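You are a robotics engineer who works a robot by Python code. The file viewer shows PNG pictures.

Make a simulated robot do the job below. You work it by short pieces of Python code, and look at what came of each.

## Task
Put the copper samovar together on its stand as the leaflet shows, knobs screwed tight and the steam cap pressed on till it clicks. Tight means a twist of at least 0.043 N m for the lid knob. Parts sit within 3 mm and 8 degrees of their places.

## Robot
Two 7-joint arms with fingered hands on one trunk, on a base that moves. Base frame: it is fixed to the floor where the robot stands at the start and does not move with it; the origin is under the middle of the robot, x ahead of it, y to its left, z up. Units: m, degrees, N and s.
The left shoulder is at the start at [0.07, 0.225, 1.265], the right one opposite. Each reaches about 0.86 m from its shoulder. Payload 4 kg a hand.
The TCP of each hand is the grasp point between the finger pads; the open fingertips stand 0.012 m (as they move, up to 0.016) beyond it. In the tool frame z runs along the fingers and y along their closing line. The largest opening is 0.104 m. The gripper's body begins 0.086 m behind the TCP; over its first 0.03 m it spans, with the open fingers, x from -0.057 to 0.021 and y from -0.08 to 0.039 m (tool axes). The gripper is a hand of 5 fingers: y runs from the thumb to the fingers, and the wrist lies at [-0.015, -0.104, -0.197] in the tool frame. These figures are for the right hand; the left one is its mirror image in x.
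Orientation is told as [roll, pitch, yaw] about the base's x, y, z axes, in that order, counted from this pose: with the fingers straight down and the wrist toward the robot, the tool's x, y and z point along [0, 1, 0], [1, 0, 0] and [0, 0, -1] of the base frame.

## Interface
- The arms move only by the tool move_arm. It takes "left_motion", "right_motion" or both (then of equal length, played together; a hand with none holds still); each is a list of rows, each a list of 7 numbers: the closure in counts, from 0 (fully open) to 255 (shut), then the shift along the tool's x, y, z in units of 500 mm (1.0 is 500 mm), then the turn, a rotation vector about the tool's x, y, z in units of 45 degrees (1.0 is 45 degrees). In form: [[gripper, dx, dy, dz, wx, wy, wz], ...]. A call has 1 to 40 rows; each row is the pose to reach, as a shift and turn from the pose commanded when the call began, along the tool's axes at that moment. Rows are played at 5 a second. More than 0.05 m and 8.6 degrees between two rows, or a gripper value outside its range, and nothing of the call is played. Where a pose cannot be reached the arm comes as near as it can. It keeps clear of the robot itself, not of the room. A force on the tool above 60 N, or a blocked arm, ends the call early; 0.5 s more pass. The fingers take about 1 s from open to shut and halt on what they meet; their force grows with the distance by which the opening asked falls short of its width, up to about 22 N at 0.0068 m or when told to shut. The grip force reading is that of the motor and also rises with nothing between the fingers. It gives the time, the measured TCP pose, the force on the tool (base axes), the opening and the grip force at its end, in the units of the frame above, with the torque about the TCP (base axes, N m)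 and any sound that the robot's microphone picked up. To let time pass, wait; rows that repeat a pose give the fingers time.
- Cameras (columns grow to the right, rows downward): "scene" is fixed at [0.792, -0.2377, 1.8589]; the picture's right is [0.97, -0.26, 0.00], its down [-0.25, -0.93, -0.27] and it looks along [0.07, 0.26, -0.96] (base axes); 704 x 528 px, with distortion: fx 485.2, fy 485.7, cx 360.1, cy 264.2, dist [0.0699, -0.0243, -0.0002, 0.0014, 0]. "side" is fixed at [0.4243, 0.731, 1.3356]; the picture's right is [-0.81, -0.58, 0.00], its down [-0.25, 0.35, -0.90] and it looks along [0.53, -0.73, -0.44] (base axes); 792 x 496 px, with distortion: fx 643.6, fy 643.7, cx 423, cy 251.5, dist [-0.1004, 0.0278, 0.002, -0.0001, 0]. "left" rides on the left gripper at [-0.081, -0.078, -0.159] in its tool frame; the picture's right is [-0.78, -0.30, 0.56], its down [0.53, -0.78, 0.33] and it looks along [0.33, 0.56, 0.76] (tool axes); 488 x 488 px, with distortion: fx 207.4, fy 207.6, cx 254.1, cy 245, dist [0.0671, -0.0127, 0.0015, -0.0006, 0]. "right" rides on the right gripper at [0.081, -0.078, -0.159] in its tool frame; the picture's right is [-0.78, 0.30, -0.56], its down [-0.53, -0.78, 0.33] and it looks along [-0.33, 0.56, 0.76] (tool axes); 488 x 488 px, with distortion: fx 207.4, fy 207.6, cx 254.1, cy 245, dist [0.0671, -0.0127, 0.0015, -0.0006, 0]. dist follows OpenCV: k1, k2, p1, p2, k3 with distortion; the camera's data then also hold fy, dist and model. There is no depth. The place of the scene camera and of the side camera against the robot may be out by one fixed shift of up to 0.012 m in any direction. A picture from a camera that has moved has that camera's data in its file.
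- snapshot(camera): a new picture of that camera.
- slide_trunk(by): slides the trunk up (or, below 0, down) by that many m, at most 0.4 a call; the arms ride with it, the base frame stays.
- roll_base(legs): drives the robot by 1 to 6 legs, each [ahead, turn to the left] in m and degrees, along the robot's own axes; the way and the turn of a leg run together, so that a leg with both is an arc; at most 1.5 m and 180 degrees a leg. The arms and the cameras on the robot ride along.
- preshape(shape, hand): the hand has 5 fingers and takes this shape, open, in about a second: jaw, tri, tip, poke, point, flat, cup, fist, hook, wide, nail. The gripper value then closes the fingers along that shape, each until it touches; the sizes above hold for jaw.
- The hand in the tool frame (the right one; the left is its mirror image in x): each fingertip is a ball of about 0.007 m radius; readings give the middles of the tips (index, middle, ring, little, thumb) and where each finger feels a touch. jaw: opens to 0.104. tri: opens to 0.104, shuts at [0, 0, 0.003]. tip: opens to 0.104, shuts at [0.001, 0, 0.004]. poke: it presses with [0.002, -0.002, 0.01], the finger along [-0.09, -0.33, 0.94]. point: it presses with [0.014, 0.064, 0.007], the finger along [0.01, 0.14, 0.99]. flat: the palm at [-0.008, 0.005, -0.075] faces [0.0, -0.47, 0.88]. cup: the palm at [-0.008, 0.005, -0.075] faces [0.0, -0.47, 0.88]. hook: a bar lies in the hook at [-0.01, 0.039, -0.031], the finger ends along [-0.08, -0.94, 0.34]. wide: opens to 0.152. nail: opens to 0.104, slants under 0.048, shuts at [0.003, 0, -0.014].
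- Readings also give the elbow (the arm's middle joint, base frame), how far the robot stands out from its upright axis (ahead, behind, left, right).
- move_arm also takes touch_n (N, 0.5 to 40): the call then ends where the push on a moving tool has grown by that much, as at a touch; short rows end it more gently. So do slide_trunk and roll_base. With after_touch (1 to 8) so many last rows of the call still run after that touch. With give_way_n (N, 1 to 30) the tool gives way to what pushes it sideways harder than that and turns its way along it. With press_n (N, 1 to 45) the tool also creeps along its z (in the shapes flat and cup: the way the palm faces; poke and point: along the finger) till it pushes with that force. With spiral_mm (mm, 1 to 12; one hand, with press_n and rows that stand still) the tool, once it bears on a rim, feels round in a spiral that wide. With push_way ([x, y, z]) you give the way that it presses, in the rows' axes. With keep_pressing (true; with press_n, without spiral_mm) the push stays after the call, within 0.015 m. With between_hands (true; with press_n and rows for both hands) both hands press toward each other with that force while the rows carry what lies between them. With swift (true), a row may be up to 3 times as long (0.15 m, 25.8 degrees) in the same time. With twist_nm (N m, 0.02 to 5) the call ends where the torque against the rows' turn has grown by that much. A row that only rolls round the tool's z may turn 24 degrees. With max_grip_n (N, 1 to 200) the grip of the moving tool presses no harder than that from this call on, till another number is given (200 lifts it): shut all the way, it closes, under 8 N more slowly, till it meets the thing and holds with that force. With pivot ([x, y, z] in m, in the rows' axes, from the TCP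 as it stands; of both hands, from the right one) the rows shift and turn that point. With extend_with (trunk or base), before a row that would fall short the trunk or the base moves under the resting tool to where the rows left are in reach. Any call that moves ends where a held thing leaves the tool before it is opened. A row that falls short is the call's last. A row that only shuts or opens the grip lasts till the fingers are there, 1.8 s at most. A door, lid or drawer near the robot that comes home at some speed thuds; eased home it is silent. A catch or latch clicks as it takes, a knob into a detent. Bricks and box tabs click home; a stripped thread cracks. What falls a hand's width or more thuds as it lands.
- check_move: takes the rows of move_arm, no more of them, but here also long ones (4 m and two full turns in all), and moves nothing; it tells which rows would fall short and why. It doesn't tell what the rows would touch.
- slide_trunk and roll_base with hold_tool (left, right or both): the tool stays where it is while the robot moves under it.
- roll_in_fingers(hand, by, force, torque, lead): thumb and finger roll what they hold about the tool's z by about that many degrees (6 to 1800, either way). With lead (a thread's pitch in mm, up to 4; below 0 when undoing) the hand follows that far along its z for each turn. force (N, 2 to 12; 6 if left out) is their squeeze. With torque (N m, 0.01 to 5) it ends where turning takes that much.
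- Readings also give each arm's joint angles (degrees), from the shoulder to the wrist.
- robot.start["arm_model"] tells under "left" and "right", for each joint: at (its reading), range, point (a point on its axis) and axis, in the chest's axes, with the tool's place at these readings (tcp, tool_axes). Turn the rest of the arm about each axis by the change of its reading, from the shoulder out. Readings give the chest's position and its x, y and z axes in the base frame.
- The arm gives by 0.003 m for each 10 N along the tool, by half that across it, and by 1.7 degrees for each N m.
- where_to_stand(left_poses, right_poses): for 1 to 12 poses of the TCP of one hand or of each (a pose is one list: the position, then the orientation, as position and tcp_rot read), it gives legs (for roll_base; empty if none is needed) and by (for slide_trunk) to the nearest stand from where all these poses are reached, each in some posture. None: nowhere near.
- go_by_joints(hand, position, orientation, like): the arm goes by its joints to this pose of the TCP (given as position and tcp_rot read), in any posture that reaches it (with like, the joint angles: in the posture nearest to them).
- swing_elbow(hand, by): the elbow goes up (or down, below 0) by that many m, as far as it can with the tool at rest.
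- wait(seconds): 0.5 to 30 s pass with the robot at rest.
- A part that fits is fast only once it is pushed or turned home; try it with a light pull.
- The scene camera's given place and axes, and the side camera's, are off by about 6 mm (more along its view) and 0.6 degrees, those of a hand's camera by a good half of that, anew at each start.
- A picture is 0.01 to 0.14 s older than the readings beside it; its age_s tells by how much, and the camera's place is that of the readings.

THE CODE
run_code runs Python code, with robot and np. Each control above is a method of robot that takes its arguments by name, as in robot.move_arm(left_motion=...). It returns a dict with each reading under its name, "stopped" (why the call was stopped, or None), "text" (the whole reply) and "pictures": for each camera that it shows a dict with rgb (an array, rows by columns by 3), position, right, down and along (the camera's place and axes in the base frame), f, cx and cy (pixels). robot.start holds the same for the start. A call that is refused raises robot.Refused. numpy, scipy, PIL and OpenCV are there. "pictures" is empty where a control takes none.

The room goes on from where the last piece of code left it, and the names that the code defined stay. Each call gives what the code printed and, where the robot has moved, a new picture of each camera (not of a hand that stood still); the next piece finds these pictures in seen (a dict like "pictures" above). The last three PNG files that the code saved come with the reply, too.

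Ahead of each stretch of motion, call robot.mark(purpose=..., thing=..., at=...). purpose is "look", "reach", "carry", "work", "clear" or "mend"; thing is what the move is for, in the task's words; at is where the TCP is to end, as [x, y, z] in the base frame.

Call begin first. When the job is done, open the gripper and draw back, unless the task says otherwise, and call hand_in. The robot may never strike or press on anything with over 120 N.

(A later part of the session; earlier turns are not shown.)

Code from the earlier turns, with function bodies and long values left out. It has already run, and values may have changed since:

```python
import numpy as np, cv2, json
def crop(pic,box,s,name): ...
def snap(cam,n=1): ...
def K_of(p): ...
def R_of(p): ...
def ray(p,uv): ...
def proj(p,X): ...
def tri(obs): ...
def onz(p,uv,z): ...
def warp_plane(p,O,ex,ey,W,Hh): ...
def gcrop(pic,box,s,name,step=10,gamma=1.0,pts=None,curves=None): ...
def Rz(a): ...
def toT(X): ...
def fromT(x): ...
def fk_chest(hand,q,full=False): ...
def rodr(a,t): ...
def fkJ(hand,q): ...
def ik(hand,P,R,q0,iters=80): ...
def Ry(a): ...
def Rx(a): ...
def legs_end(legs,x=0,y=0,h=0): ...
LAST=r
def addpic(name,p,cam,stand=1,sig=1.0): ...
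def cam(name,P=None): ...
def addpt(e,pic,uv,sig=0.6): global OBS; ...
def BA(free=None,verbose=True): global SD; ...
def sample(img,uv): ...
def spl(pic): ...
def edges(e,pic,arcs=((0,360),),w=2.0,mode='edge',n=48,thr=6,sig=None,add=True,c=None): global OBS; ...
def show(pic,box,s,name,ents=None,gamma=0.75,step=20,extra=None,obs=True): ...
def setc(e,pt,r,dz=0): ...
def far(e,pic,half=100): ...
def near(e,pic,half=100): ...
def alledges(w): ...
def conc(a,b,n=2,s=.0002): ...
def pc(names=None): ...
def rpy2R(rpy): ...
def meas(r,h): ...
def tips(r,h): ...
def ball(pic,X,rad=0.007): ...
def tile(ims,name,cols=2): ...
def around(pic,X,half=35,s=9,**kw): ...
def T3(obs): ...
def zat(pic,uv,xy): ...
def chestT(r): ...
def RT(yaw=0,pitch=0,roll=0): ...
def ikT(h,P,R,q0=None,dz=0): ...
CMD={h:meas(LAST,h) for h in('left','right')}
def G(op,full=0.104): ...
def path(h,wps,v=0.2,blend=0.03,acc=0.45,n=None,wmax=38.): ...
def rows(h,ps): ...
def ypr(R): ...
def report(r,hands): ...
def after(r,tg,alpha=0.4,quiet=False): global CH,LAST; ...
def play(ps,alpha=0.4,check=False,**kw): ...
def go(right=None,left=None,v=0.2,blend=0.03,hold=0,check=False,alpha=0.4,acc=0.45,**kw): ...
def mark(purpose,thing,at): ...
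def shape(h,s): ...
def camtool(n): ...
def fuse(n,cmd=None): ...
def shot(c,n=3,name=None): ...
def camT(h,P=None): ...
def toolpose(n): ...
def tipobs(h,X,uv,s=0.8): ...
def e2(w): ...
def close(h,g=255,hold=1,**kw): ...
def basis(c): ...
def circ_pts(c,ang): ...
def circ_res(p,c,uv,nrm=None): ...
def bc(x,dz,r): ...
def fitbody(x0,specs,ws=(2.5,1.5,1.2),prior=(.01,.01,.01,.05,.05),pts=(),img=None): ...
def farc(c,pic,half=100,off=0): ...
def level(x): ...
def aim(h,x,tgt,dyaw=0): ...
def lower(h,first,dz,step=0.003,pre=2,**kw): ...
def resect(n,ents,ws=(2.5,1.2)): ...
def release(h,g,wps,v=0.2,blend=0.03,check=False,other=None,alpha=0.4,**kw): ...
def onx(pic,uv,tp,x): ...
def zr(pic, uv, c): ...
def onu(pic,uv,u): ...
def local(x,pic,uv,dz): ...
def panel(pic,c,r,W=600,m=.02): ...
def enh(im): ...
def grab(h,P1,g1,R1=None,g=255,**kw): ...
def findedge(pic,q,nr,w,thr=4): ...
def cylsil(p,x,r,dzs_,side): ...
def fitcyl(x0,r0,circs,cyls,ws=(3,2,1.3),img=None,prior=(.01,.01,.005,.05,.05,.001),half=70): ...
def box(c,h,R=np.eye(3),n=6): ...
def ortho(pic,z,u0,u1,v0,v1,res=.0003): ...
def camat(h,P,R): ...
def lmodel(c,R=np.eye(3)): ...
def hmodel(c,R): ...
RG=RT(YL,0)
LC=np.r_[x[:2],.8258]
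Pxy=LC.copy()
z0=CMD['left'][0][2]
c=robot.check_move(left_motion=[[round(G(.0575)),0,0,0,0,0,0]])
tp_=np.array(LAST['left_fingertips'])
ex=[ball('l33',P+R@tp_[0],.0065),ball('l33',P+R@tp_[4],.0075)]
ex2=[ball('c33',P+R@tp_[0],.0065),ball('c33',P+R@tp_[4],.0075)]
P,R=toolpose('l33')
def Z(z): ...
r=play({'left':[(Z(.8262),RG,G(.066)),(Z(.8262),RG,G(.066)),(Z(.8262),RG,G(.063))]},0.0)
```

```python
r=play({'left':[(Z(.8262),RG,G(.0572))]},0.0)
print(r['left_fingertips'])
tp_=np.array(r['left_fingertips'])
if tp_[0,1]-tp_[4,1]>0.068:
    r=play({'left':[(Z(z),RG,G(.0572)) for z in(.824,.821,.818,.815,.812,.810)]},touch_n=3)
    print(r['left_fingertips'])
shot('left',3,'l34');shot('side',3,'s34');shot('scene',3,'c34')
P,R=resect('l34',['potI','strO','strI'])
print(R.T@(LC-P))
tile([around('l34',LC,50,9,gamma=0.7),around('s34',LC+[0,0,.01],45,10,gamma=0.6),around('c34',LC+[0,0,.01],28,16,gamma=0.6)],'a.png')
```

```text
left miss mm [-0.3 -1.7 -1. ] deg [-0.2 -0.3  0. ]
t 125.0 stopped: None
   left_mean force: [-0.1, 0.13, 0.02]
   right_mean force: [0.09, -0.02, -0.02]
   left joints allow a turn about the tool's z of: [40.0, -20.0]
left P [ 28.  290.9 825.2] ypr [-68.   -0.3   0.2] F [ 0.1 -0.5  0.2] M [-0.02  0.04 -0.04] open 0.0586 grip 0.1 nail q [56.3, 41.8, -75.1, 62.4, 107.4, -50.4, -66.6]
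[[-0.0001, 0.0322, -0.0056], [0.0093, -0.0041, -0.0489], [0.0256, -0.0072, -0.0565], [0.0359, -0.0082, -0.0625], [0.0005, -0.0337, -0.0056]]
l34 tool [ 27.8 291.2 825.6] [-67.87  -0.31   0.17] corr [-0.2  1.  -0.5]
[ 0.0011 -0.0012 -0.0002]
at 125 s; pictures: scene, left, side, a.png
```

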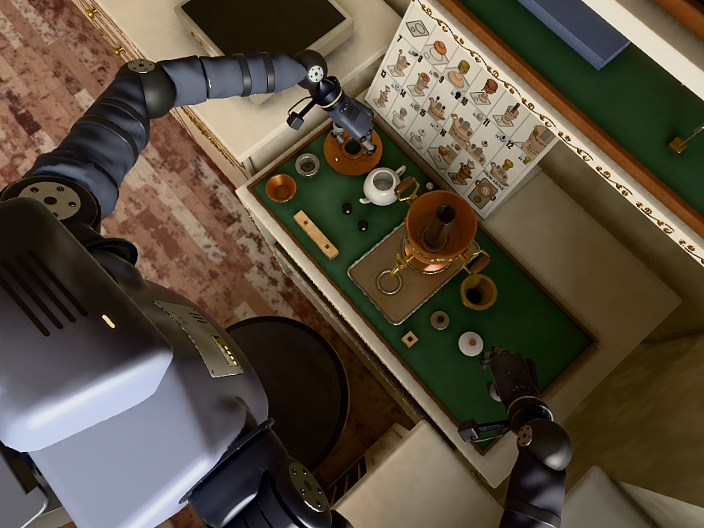

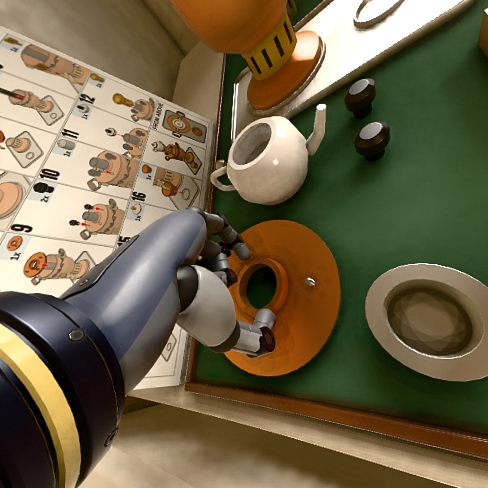

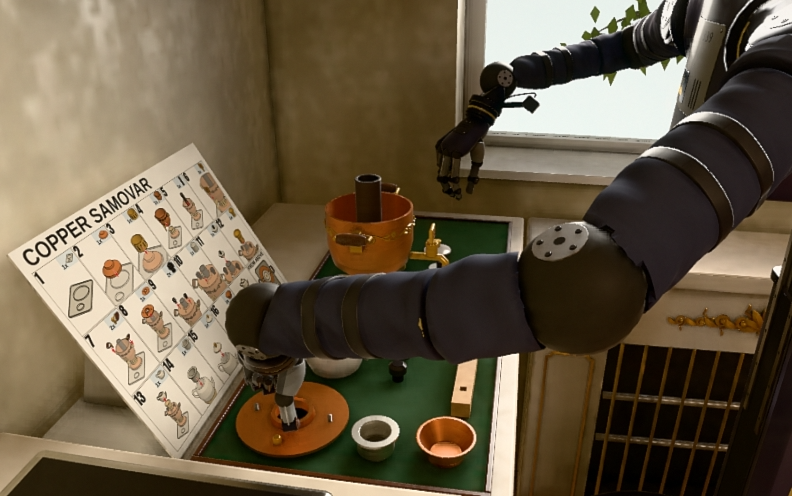

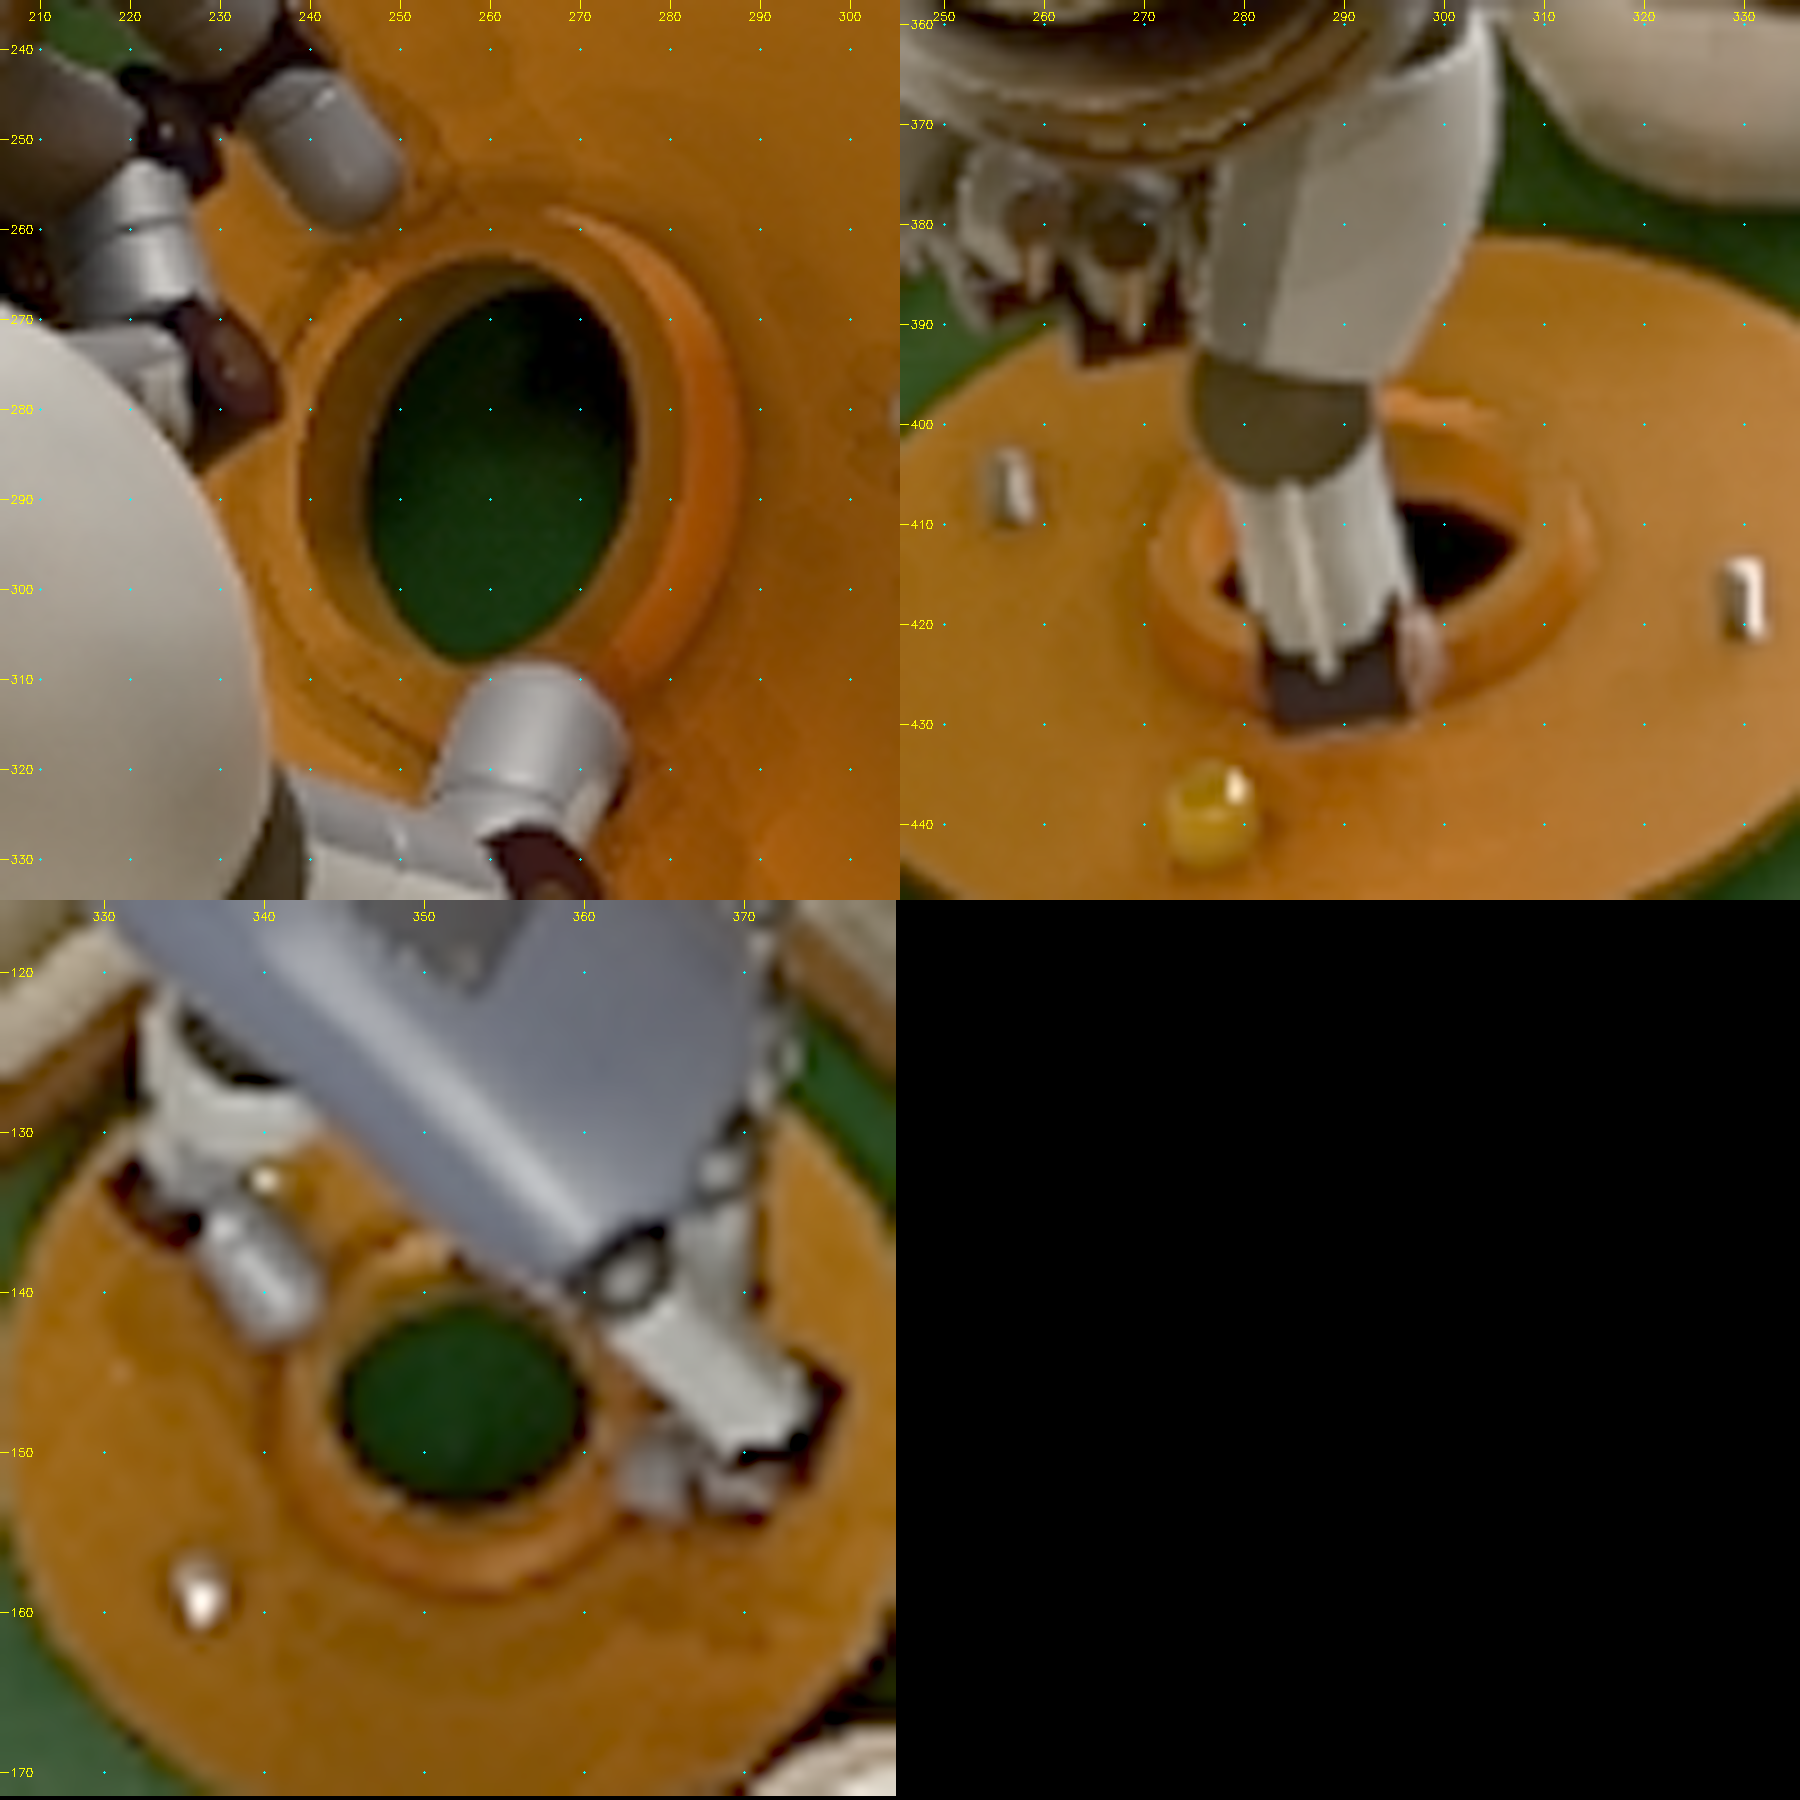

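```python
P,R=toolpose('l34');CMD['left']=(P,R)
r=play({'left':[(Z(z),RG,G(.0572)) for z in(.824,.822,.820,.8185,.817)]},touch_n=5)
print(r['left_fingertips'])
shot('left',3,'l35');shot('side',3,'s35');shot('scene',3,'c35')
P,R=resect('l35',['potI','strO','strI'])
print(R.T@(LC-P))
tile([around('l35',LC,50,9,gamma=0.7),around('s35',LC+[0,0,.01],45,10,gamma=0.6),around('c35',LC+[0,0,.01],28,16,gamma=0.6)],'a.png')
```

```text
left miss mm [1.8 0.6 3.2] deg [ 0.13 -0.06  0.1 ]
t 126.9 stopped: stopped in row 5 (left hand): the force on the tool changed by as much as was asked; the commanded pose now lies on the row's line, as far along as the tool got
   left_touch: [-, -, -, -, [0.0034, -0.0352, 0.001]]
   left joints allow a turn about the tool's z of: [40.0, -20.0]
   stopped in row 5 (left hand): the force on the tool changed by as much as was asked; the commanded pose now lies on the row's line, as far along as the tool got
left P [ 30.2 293.2 820.2] ypr [-67.9   0.1   0.1] F [ 0.   0.  -0.4] M [-0.03  0.    0.01] open 0.0572 grip 0.1 nail q [56.1, 41.0, -75.0, 60.7, 107.3, -50.8, -67.3]
[[0.0015, 0.0365, -0.0071], [0.0084, -0.0037, -0.0469], [0.0252, -0.0071, -0.0547], [0.0367, -0.007, -0.0622], [-0.0001, -0.0365, -0.0082]]
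l35 tool [ 29.2 292.7 820. ] [-68.04   0.08   0.03] corr [0.1 0.6 0.5]
[-0.0009 -0.0003 -0.0058]
at 127 s; pictures: scene, left, side, a.png
```

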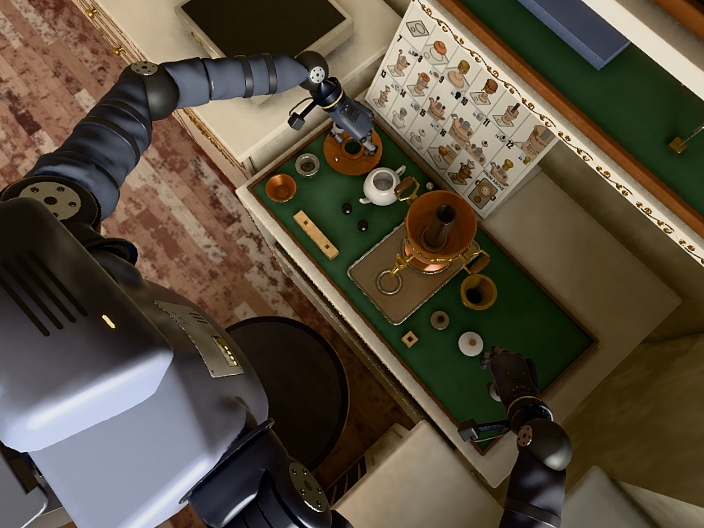

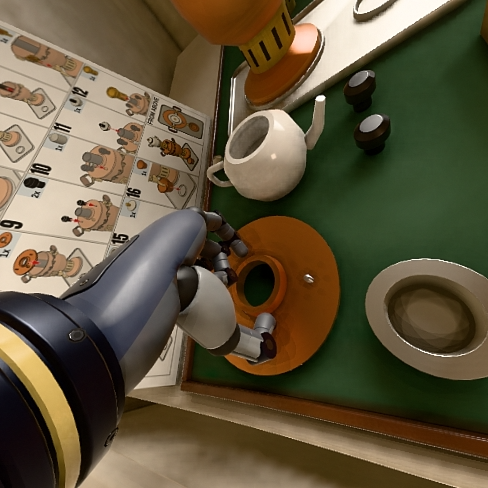

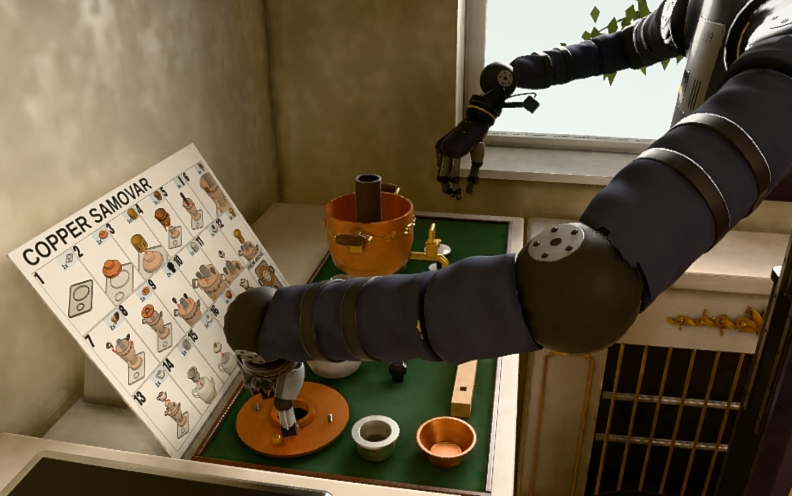

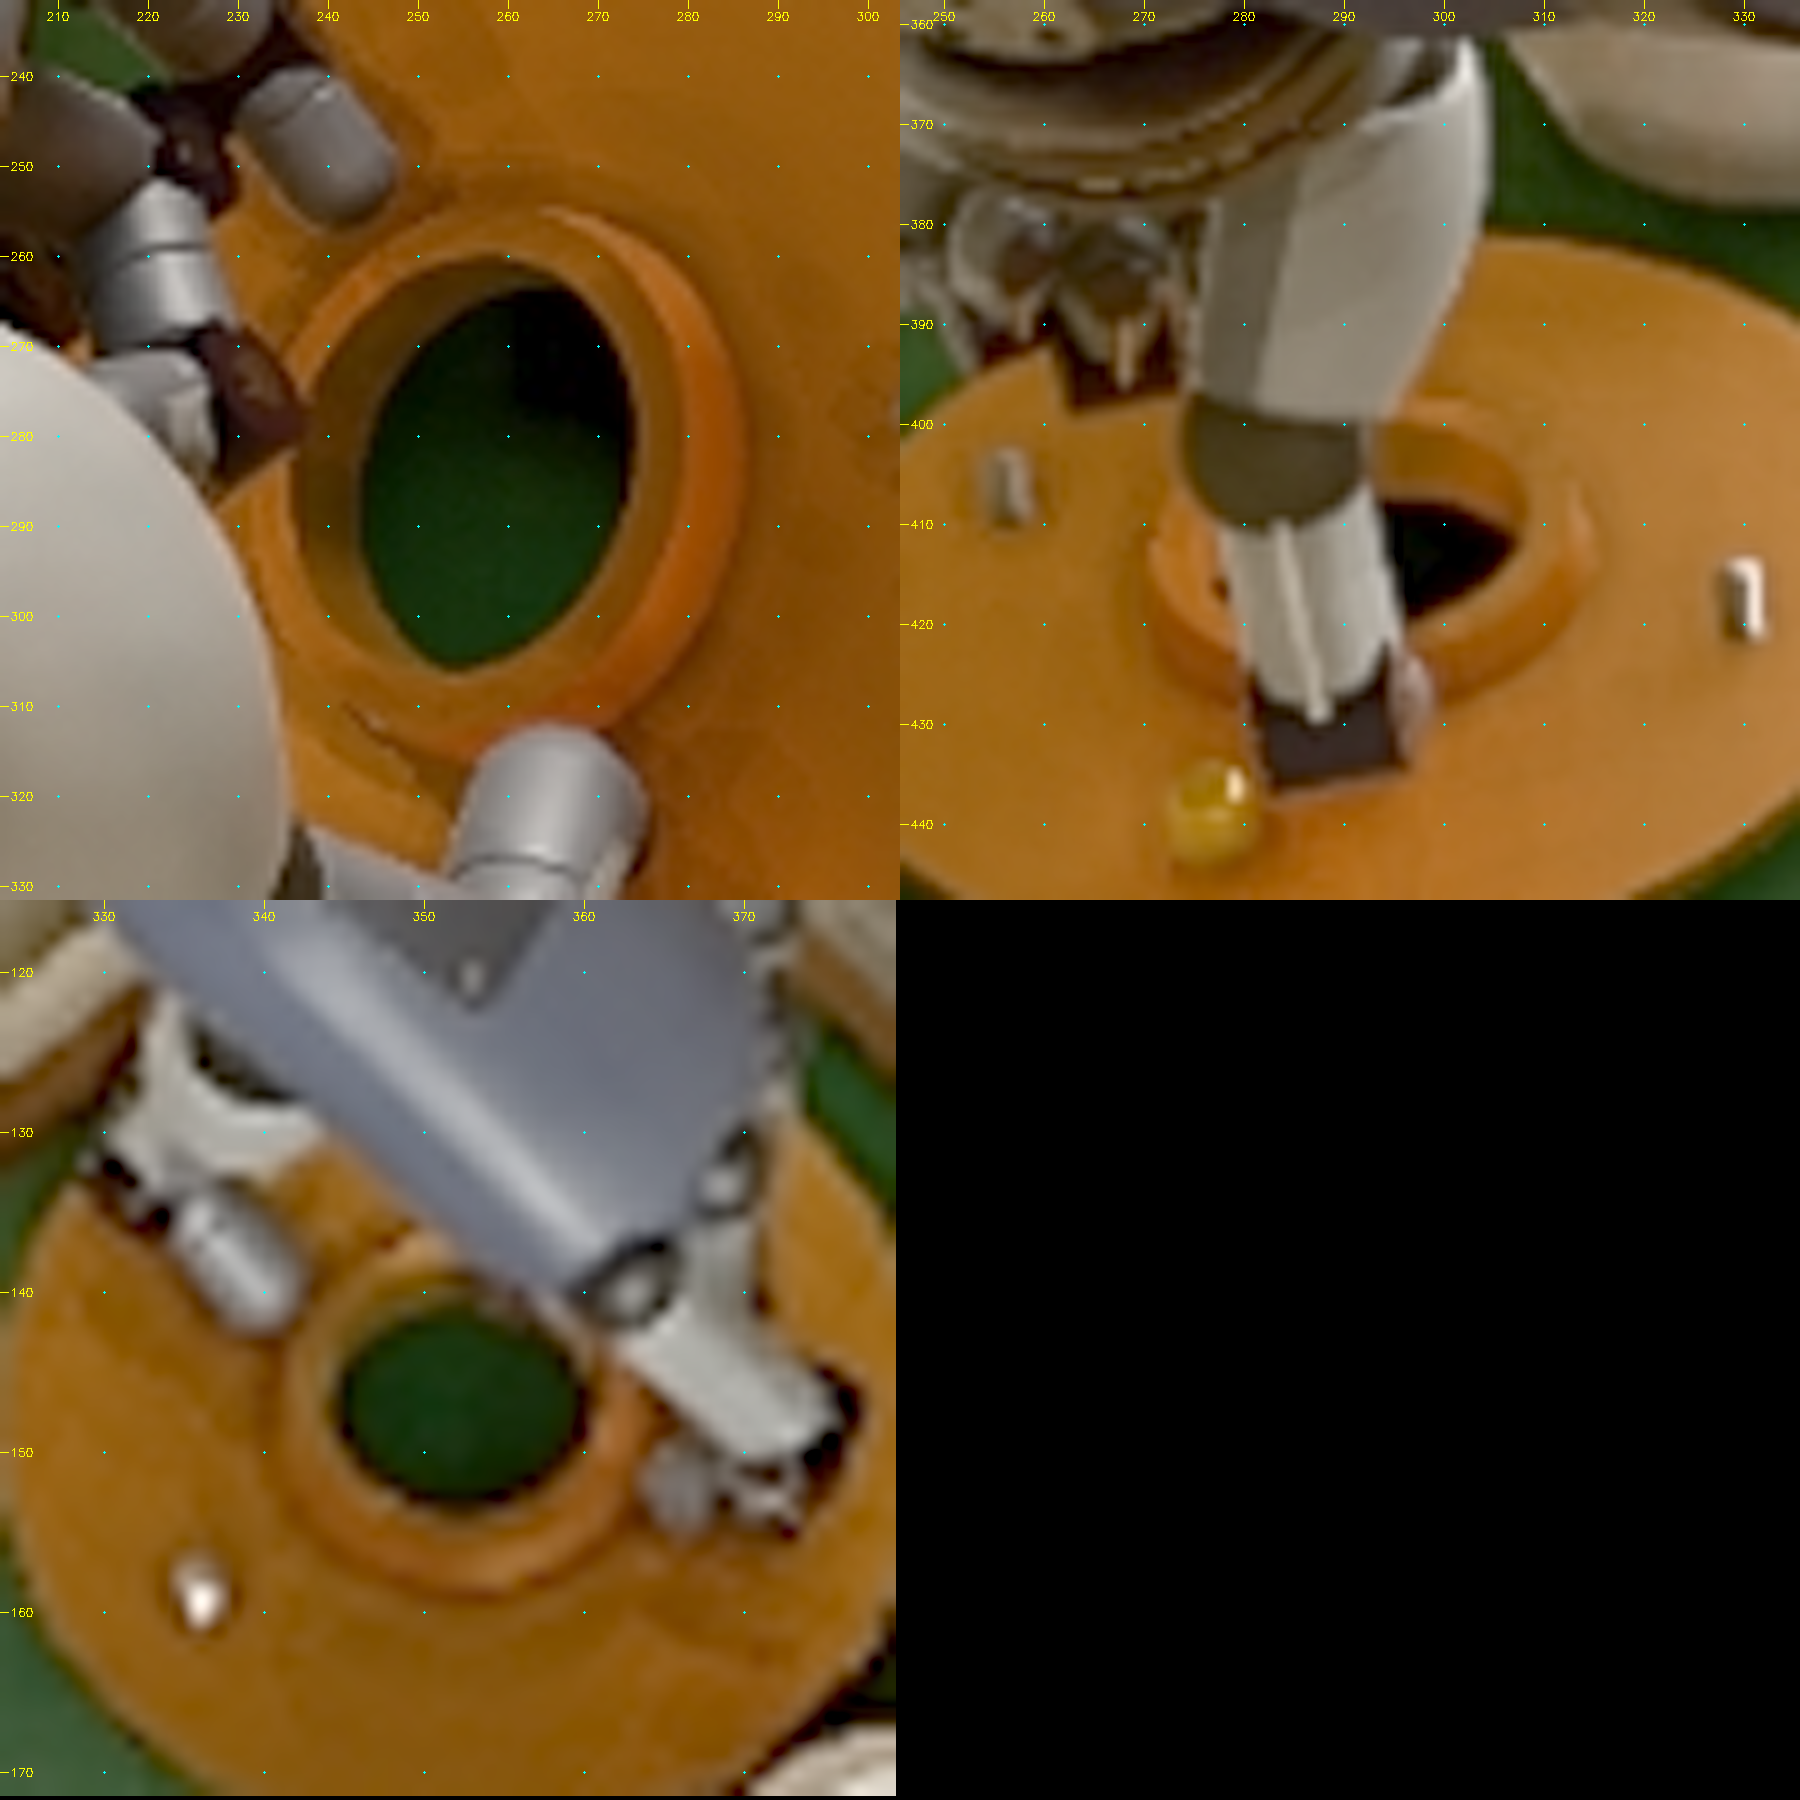

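```python
P,R=toolpose('l35');CMD['left']=((P+CMD['left'][0])/2,R)
r=play({'left':[(Z(.8178),RG,G(.0572)),(Z(.8168),RG,G(.0572)),(Z(.8168),RG,255)]},0.0,max_grip_n=7.5)
print(r['left_fingertips'])
shot('left',3,'l36');shot('side',3,'s36');shot('scene',3,'c36')
P,R=resect('l36',['potI','strO','strI'])
x=fitbody(LC,[(0,.0203,'l36',((-30,90),(150,270))),(-.0082,.0703,'l36',((140,290),)),(-.0082,.0703,'s36',((-40,40),(170,260)))],ws=(2,1.5,1.2))
print(R.T@(x[:3]-P))
print('tips world z',[(P+R@np.array(t))[2].round(4) for t in r['left_fingertips']],[None if t is None else (P+R@np.array(t)).round(4) for t in r.get('left_touch',[])])
tile([around('l36',LC,50,9,gamma=0.7),around('s36',LC+[0,0,.01],45,10,gamma=0.6),around('c36',LC+[0,0,.01],28,16,gamma=0.6)],'a.png')
```

```text
left miss mm [ 0.2 -0.1 -0.3] deg [ 0.13 -0.06  0.1 ]
t 128.2 stopped: None
   left_touch: [[-0.0007, 0.0254, -0.0116], -, -, -, [0.0004, -0.0274, -0.0079]]
   left joints allow a turn about the tool's z of: [40.0, -20.0]
left P [ 28.6 292.5 816.5] ypr [-67.9   0.1   0.1] F [0.4 0.  2.1] M [ 0.01  0.03 -0.01] open 0.051 grip 7.7 nail q [55.6, 40.9, -74.9, 60.6, 107.3, -50.5, -67.6]
[[-0.0011, 0.0312, -0.0117], [0.0089, -0.0038, -0.0479], [0.0251, -0.0073, -0.0562], [0.0367, -0.007, -0.0622], [0.0001, -0.0326, -0.0112]]
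l36 tool [ 27.2 292.6 815.9] [-67.97   0.17   0.06] corr [-0.1  0.5 -0.9]
pos [ 29.  292.4 826.2] tilt deg [-0.3 -0.4] sd [0.2 0.3 0.6] [0.4 0.5] res [('l36', 27, 0.3), ('l36', 20, 0.15), ('s36', 22, 0.1)]
[ 0.0016  0.0008 -0.0103]
tips world z [np.float64(0.8275), np.float64(0.8638), np.float64(0.8721), np.float64(0.8781), np.float64(0.8272)] [array([0.0361, 0.2688, 0.8274]), None, None, None, array([0.0173, 0.3181, 0.8238])]
at 128 s; pictures: scene, left, side, a.png
```

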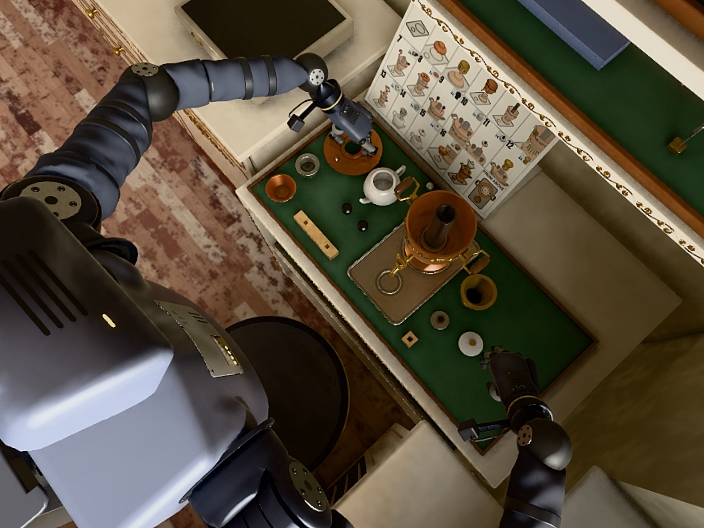

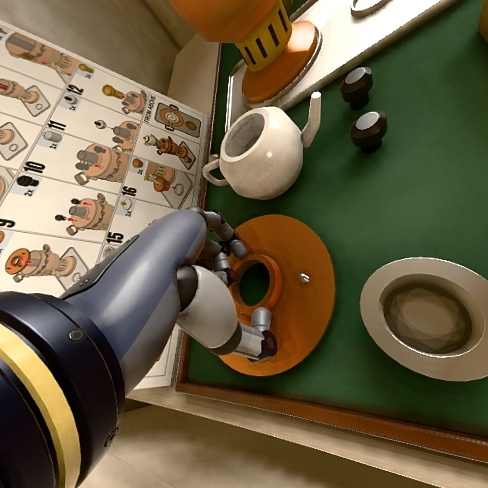

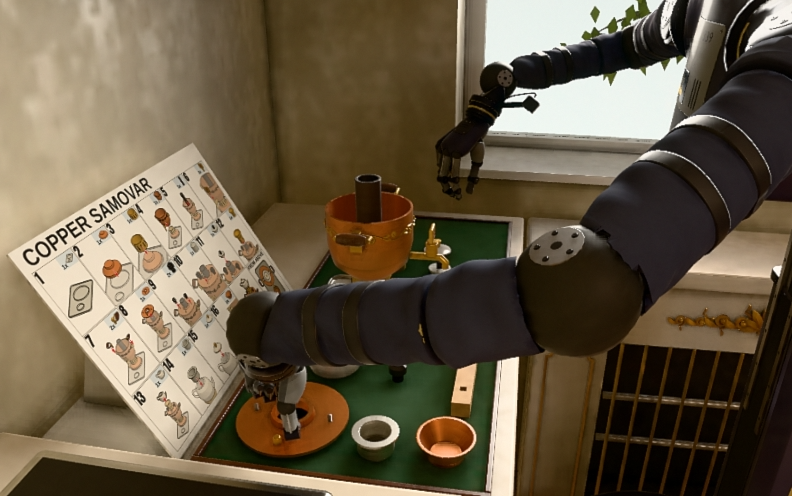

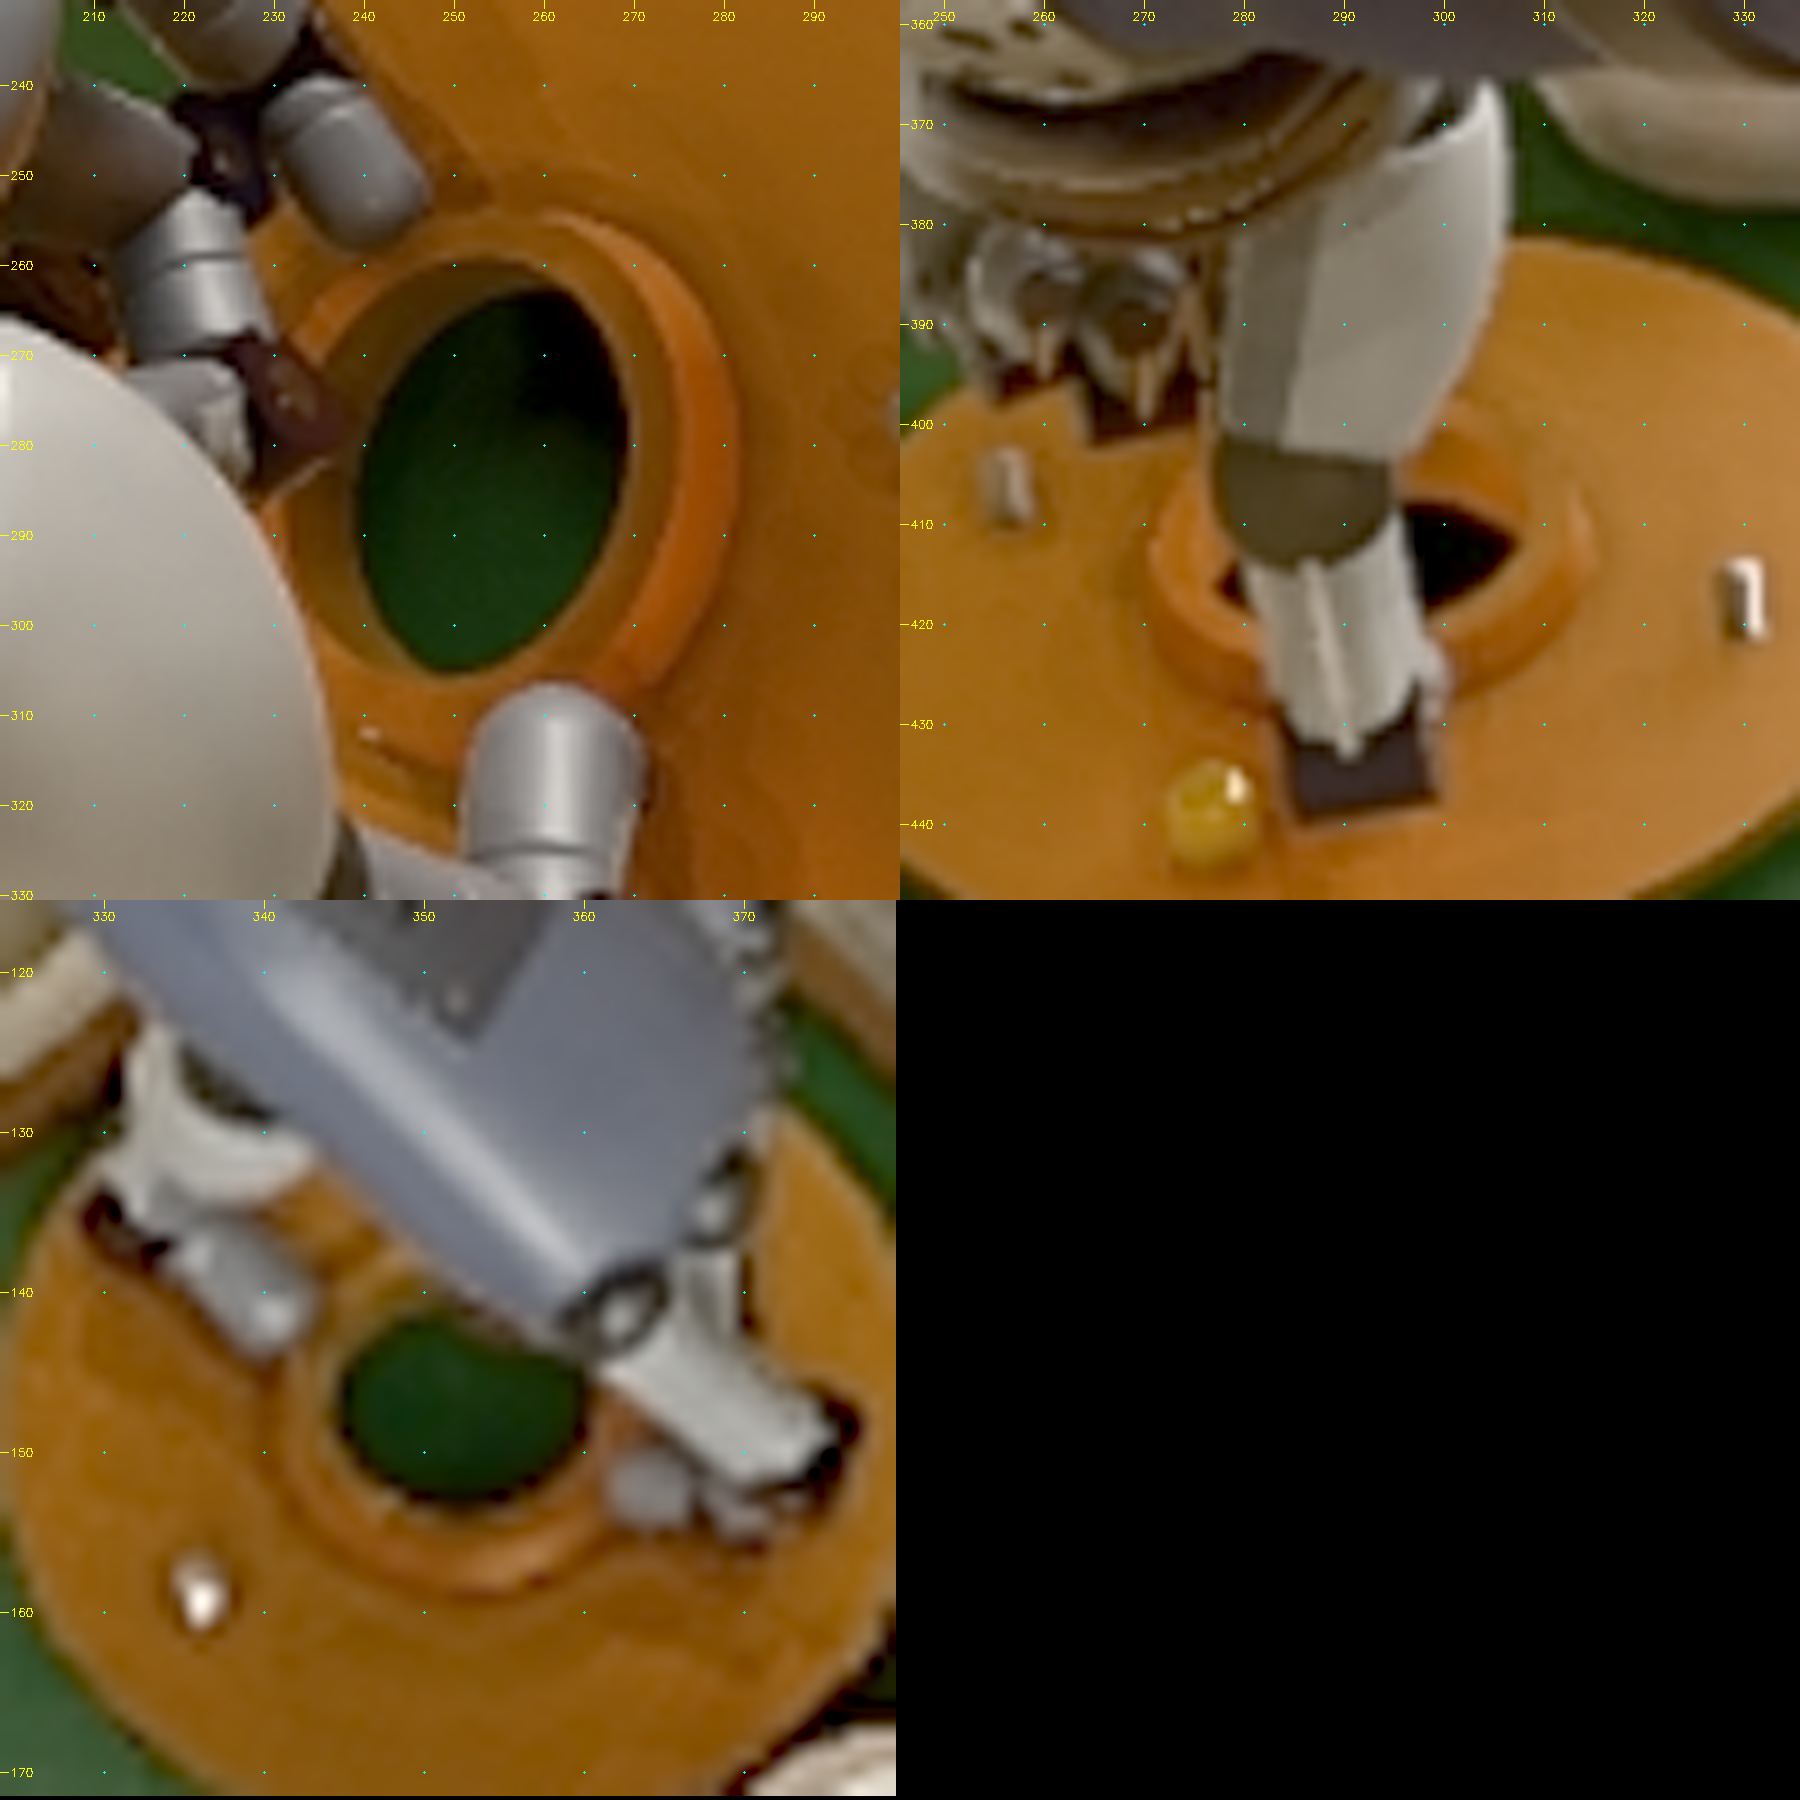

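```python
mark('carry','lid',[-.001,-.008,.987])
r=play({'left':[(Z(z),RG,255) for z in(.8185,.821,.824,.827,.827)]},0.0)
print(r['left_fingertips'])
shot('left',3,'l37');shot('side',3,'s37');shot('scene',3,'c37')
P,R=resect('l37',['potI','strO','strI'])
LID_T=np.array([.0016,.0008,-.0103])
x=fitbody(P+R@LID_T,[(0,.0203,'l37',((-30,90),(150,270))),(-.0082,.0703,'l37',((140,290),)),(-.0082,.0703,'s37',((-40,40),(170,260)))],ws=(4,2.5,1.5,1.2),img='a.png')
print(R.T@(x[:3]-P))
```

```text
left miss mm [ 0.8  1.7 -2.2] deg [ 0.13 -0.06  0.1 ]
t 129.7 stopped: stopped in row 5 (left hand): the held thing left the tool; the commanded pose is now the measured one
   left joints allow a turn about the tool's z of: [40.0, -20.0]
   stopped in row 5 (left hand): the held thing left the tool; the commanded pose is now the measured one
left P [ 29.2 294.4 824.8] ypr [-67.9   0.1   0.1] F [0.  0.3 0.3] M [-0.03 -0.04 -0.02] open 0.0269 grip 7.5 nail q [56.3, 41.7, -74.7, 62.0, 106.8, -51.0, -66.3]
[[-0.0033, 0.0181, -0.0146], [0.0092, -0.0025, -0.0587], [0.0253, -0.0049, -0.0655], [0.0361, -0.0047, -0.07], [-0.0019, -0.0192, -0.0159]]
l37 tool [ 28.3 293.3 825.3] [-68.     0.13   0.06] corr [-0.1  0.2  0.4]
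pos [ 27.3 293.3 837.4] tilt deg [-3.3 -6.6] sd [0.3 0.3 0.6] [0.6 0.7] res [('l37', 17, 0.3), ('l37', 20, 0.29), ('s37', 15, 0.64)]
[-0.0009 -0.0004 -0.0122]
at 130 s; pictures: scene, left, side, a.png
```

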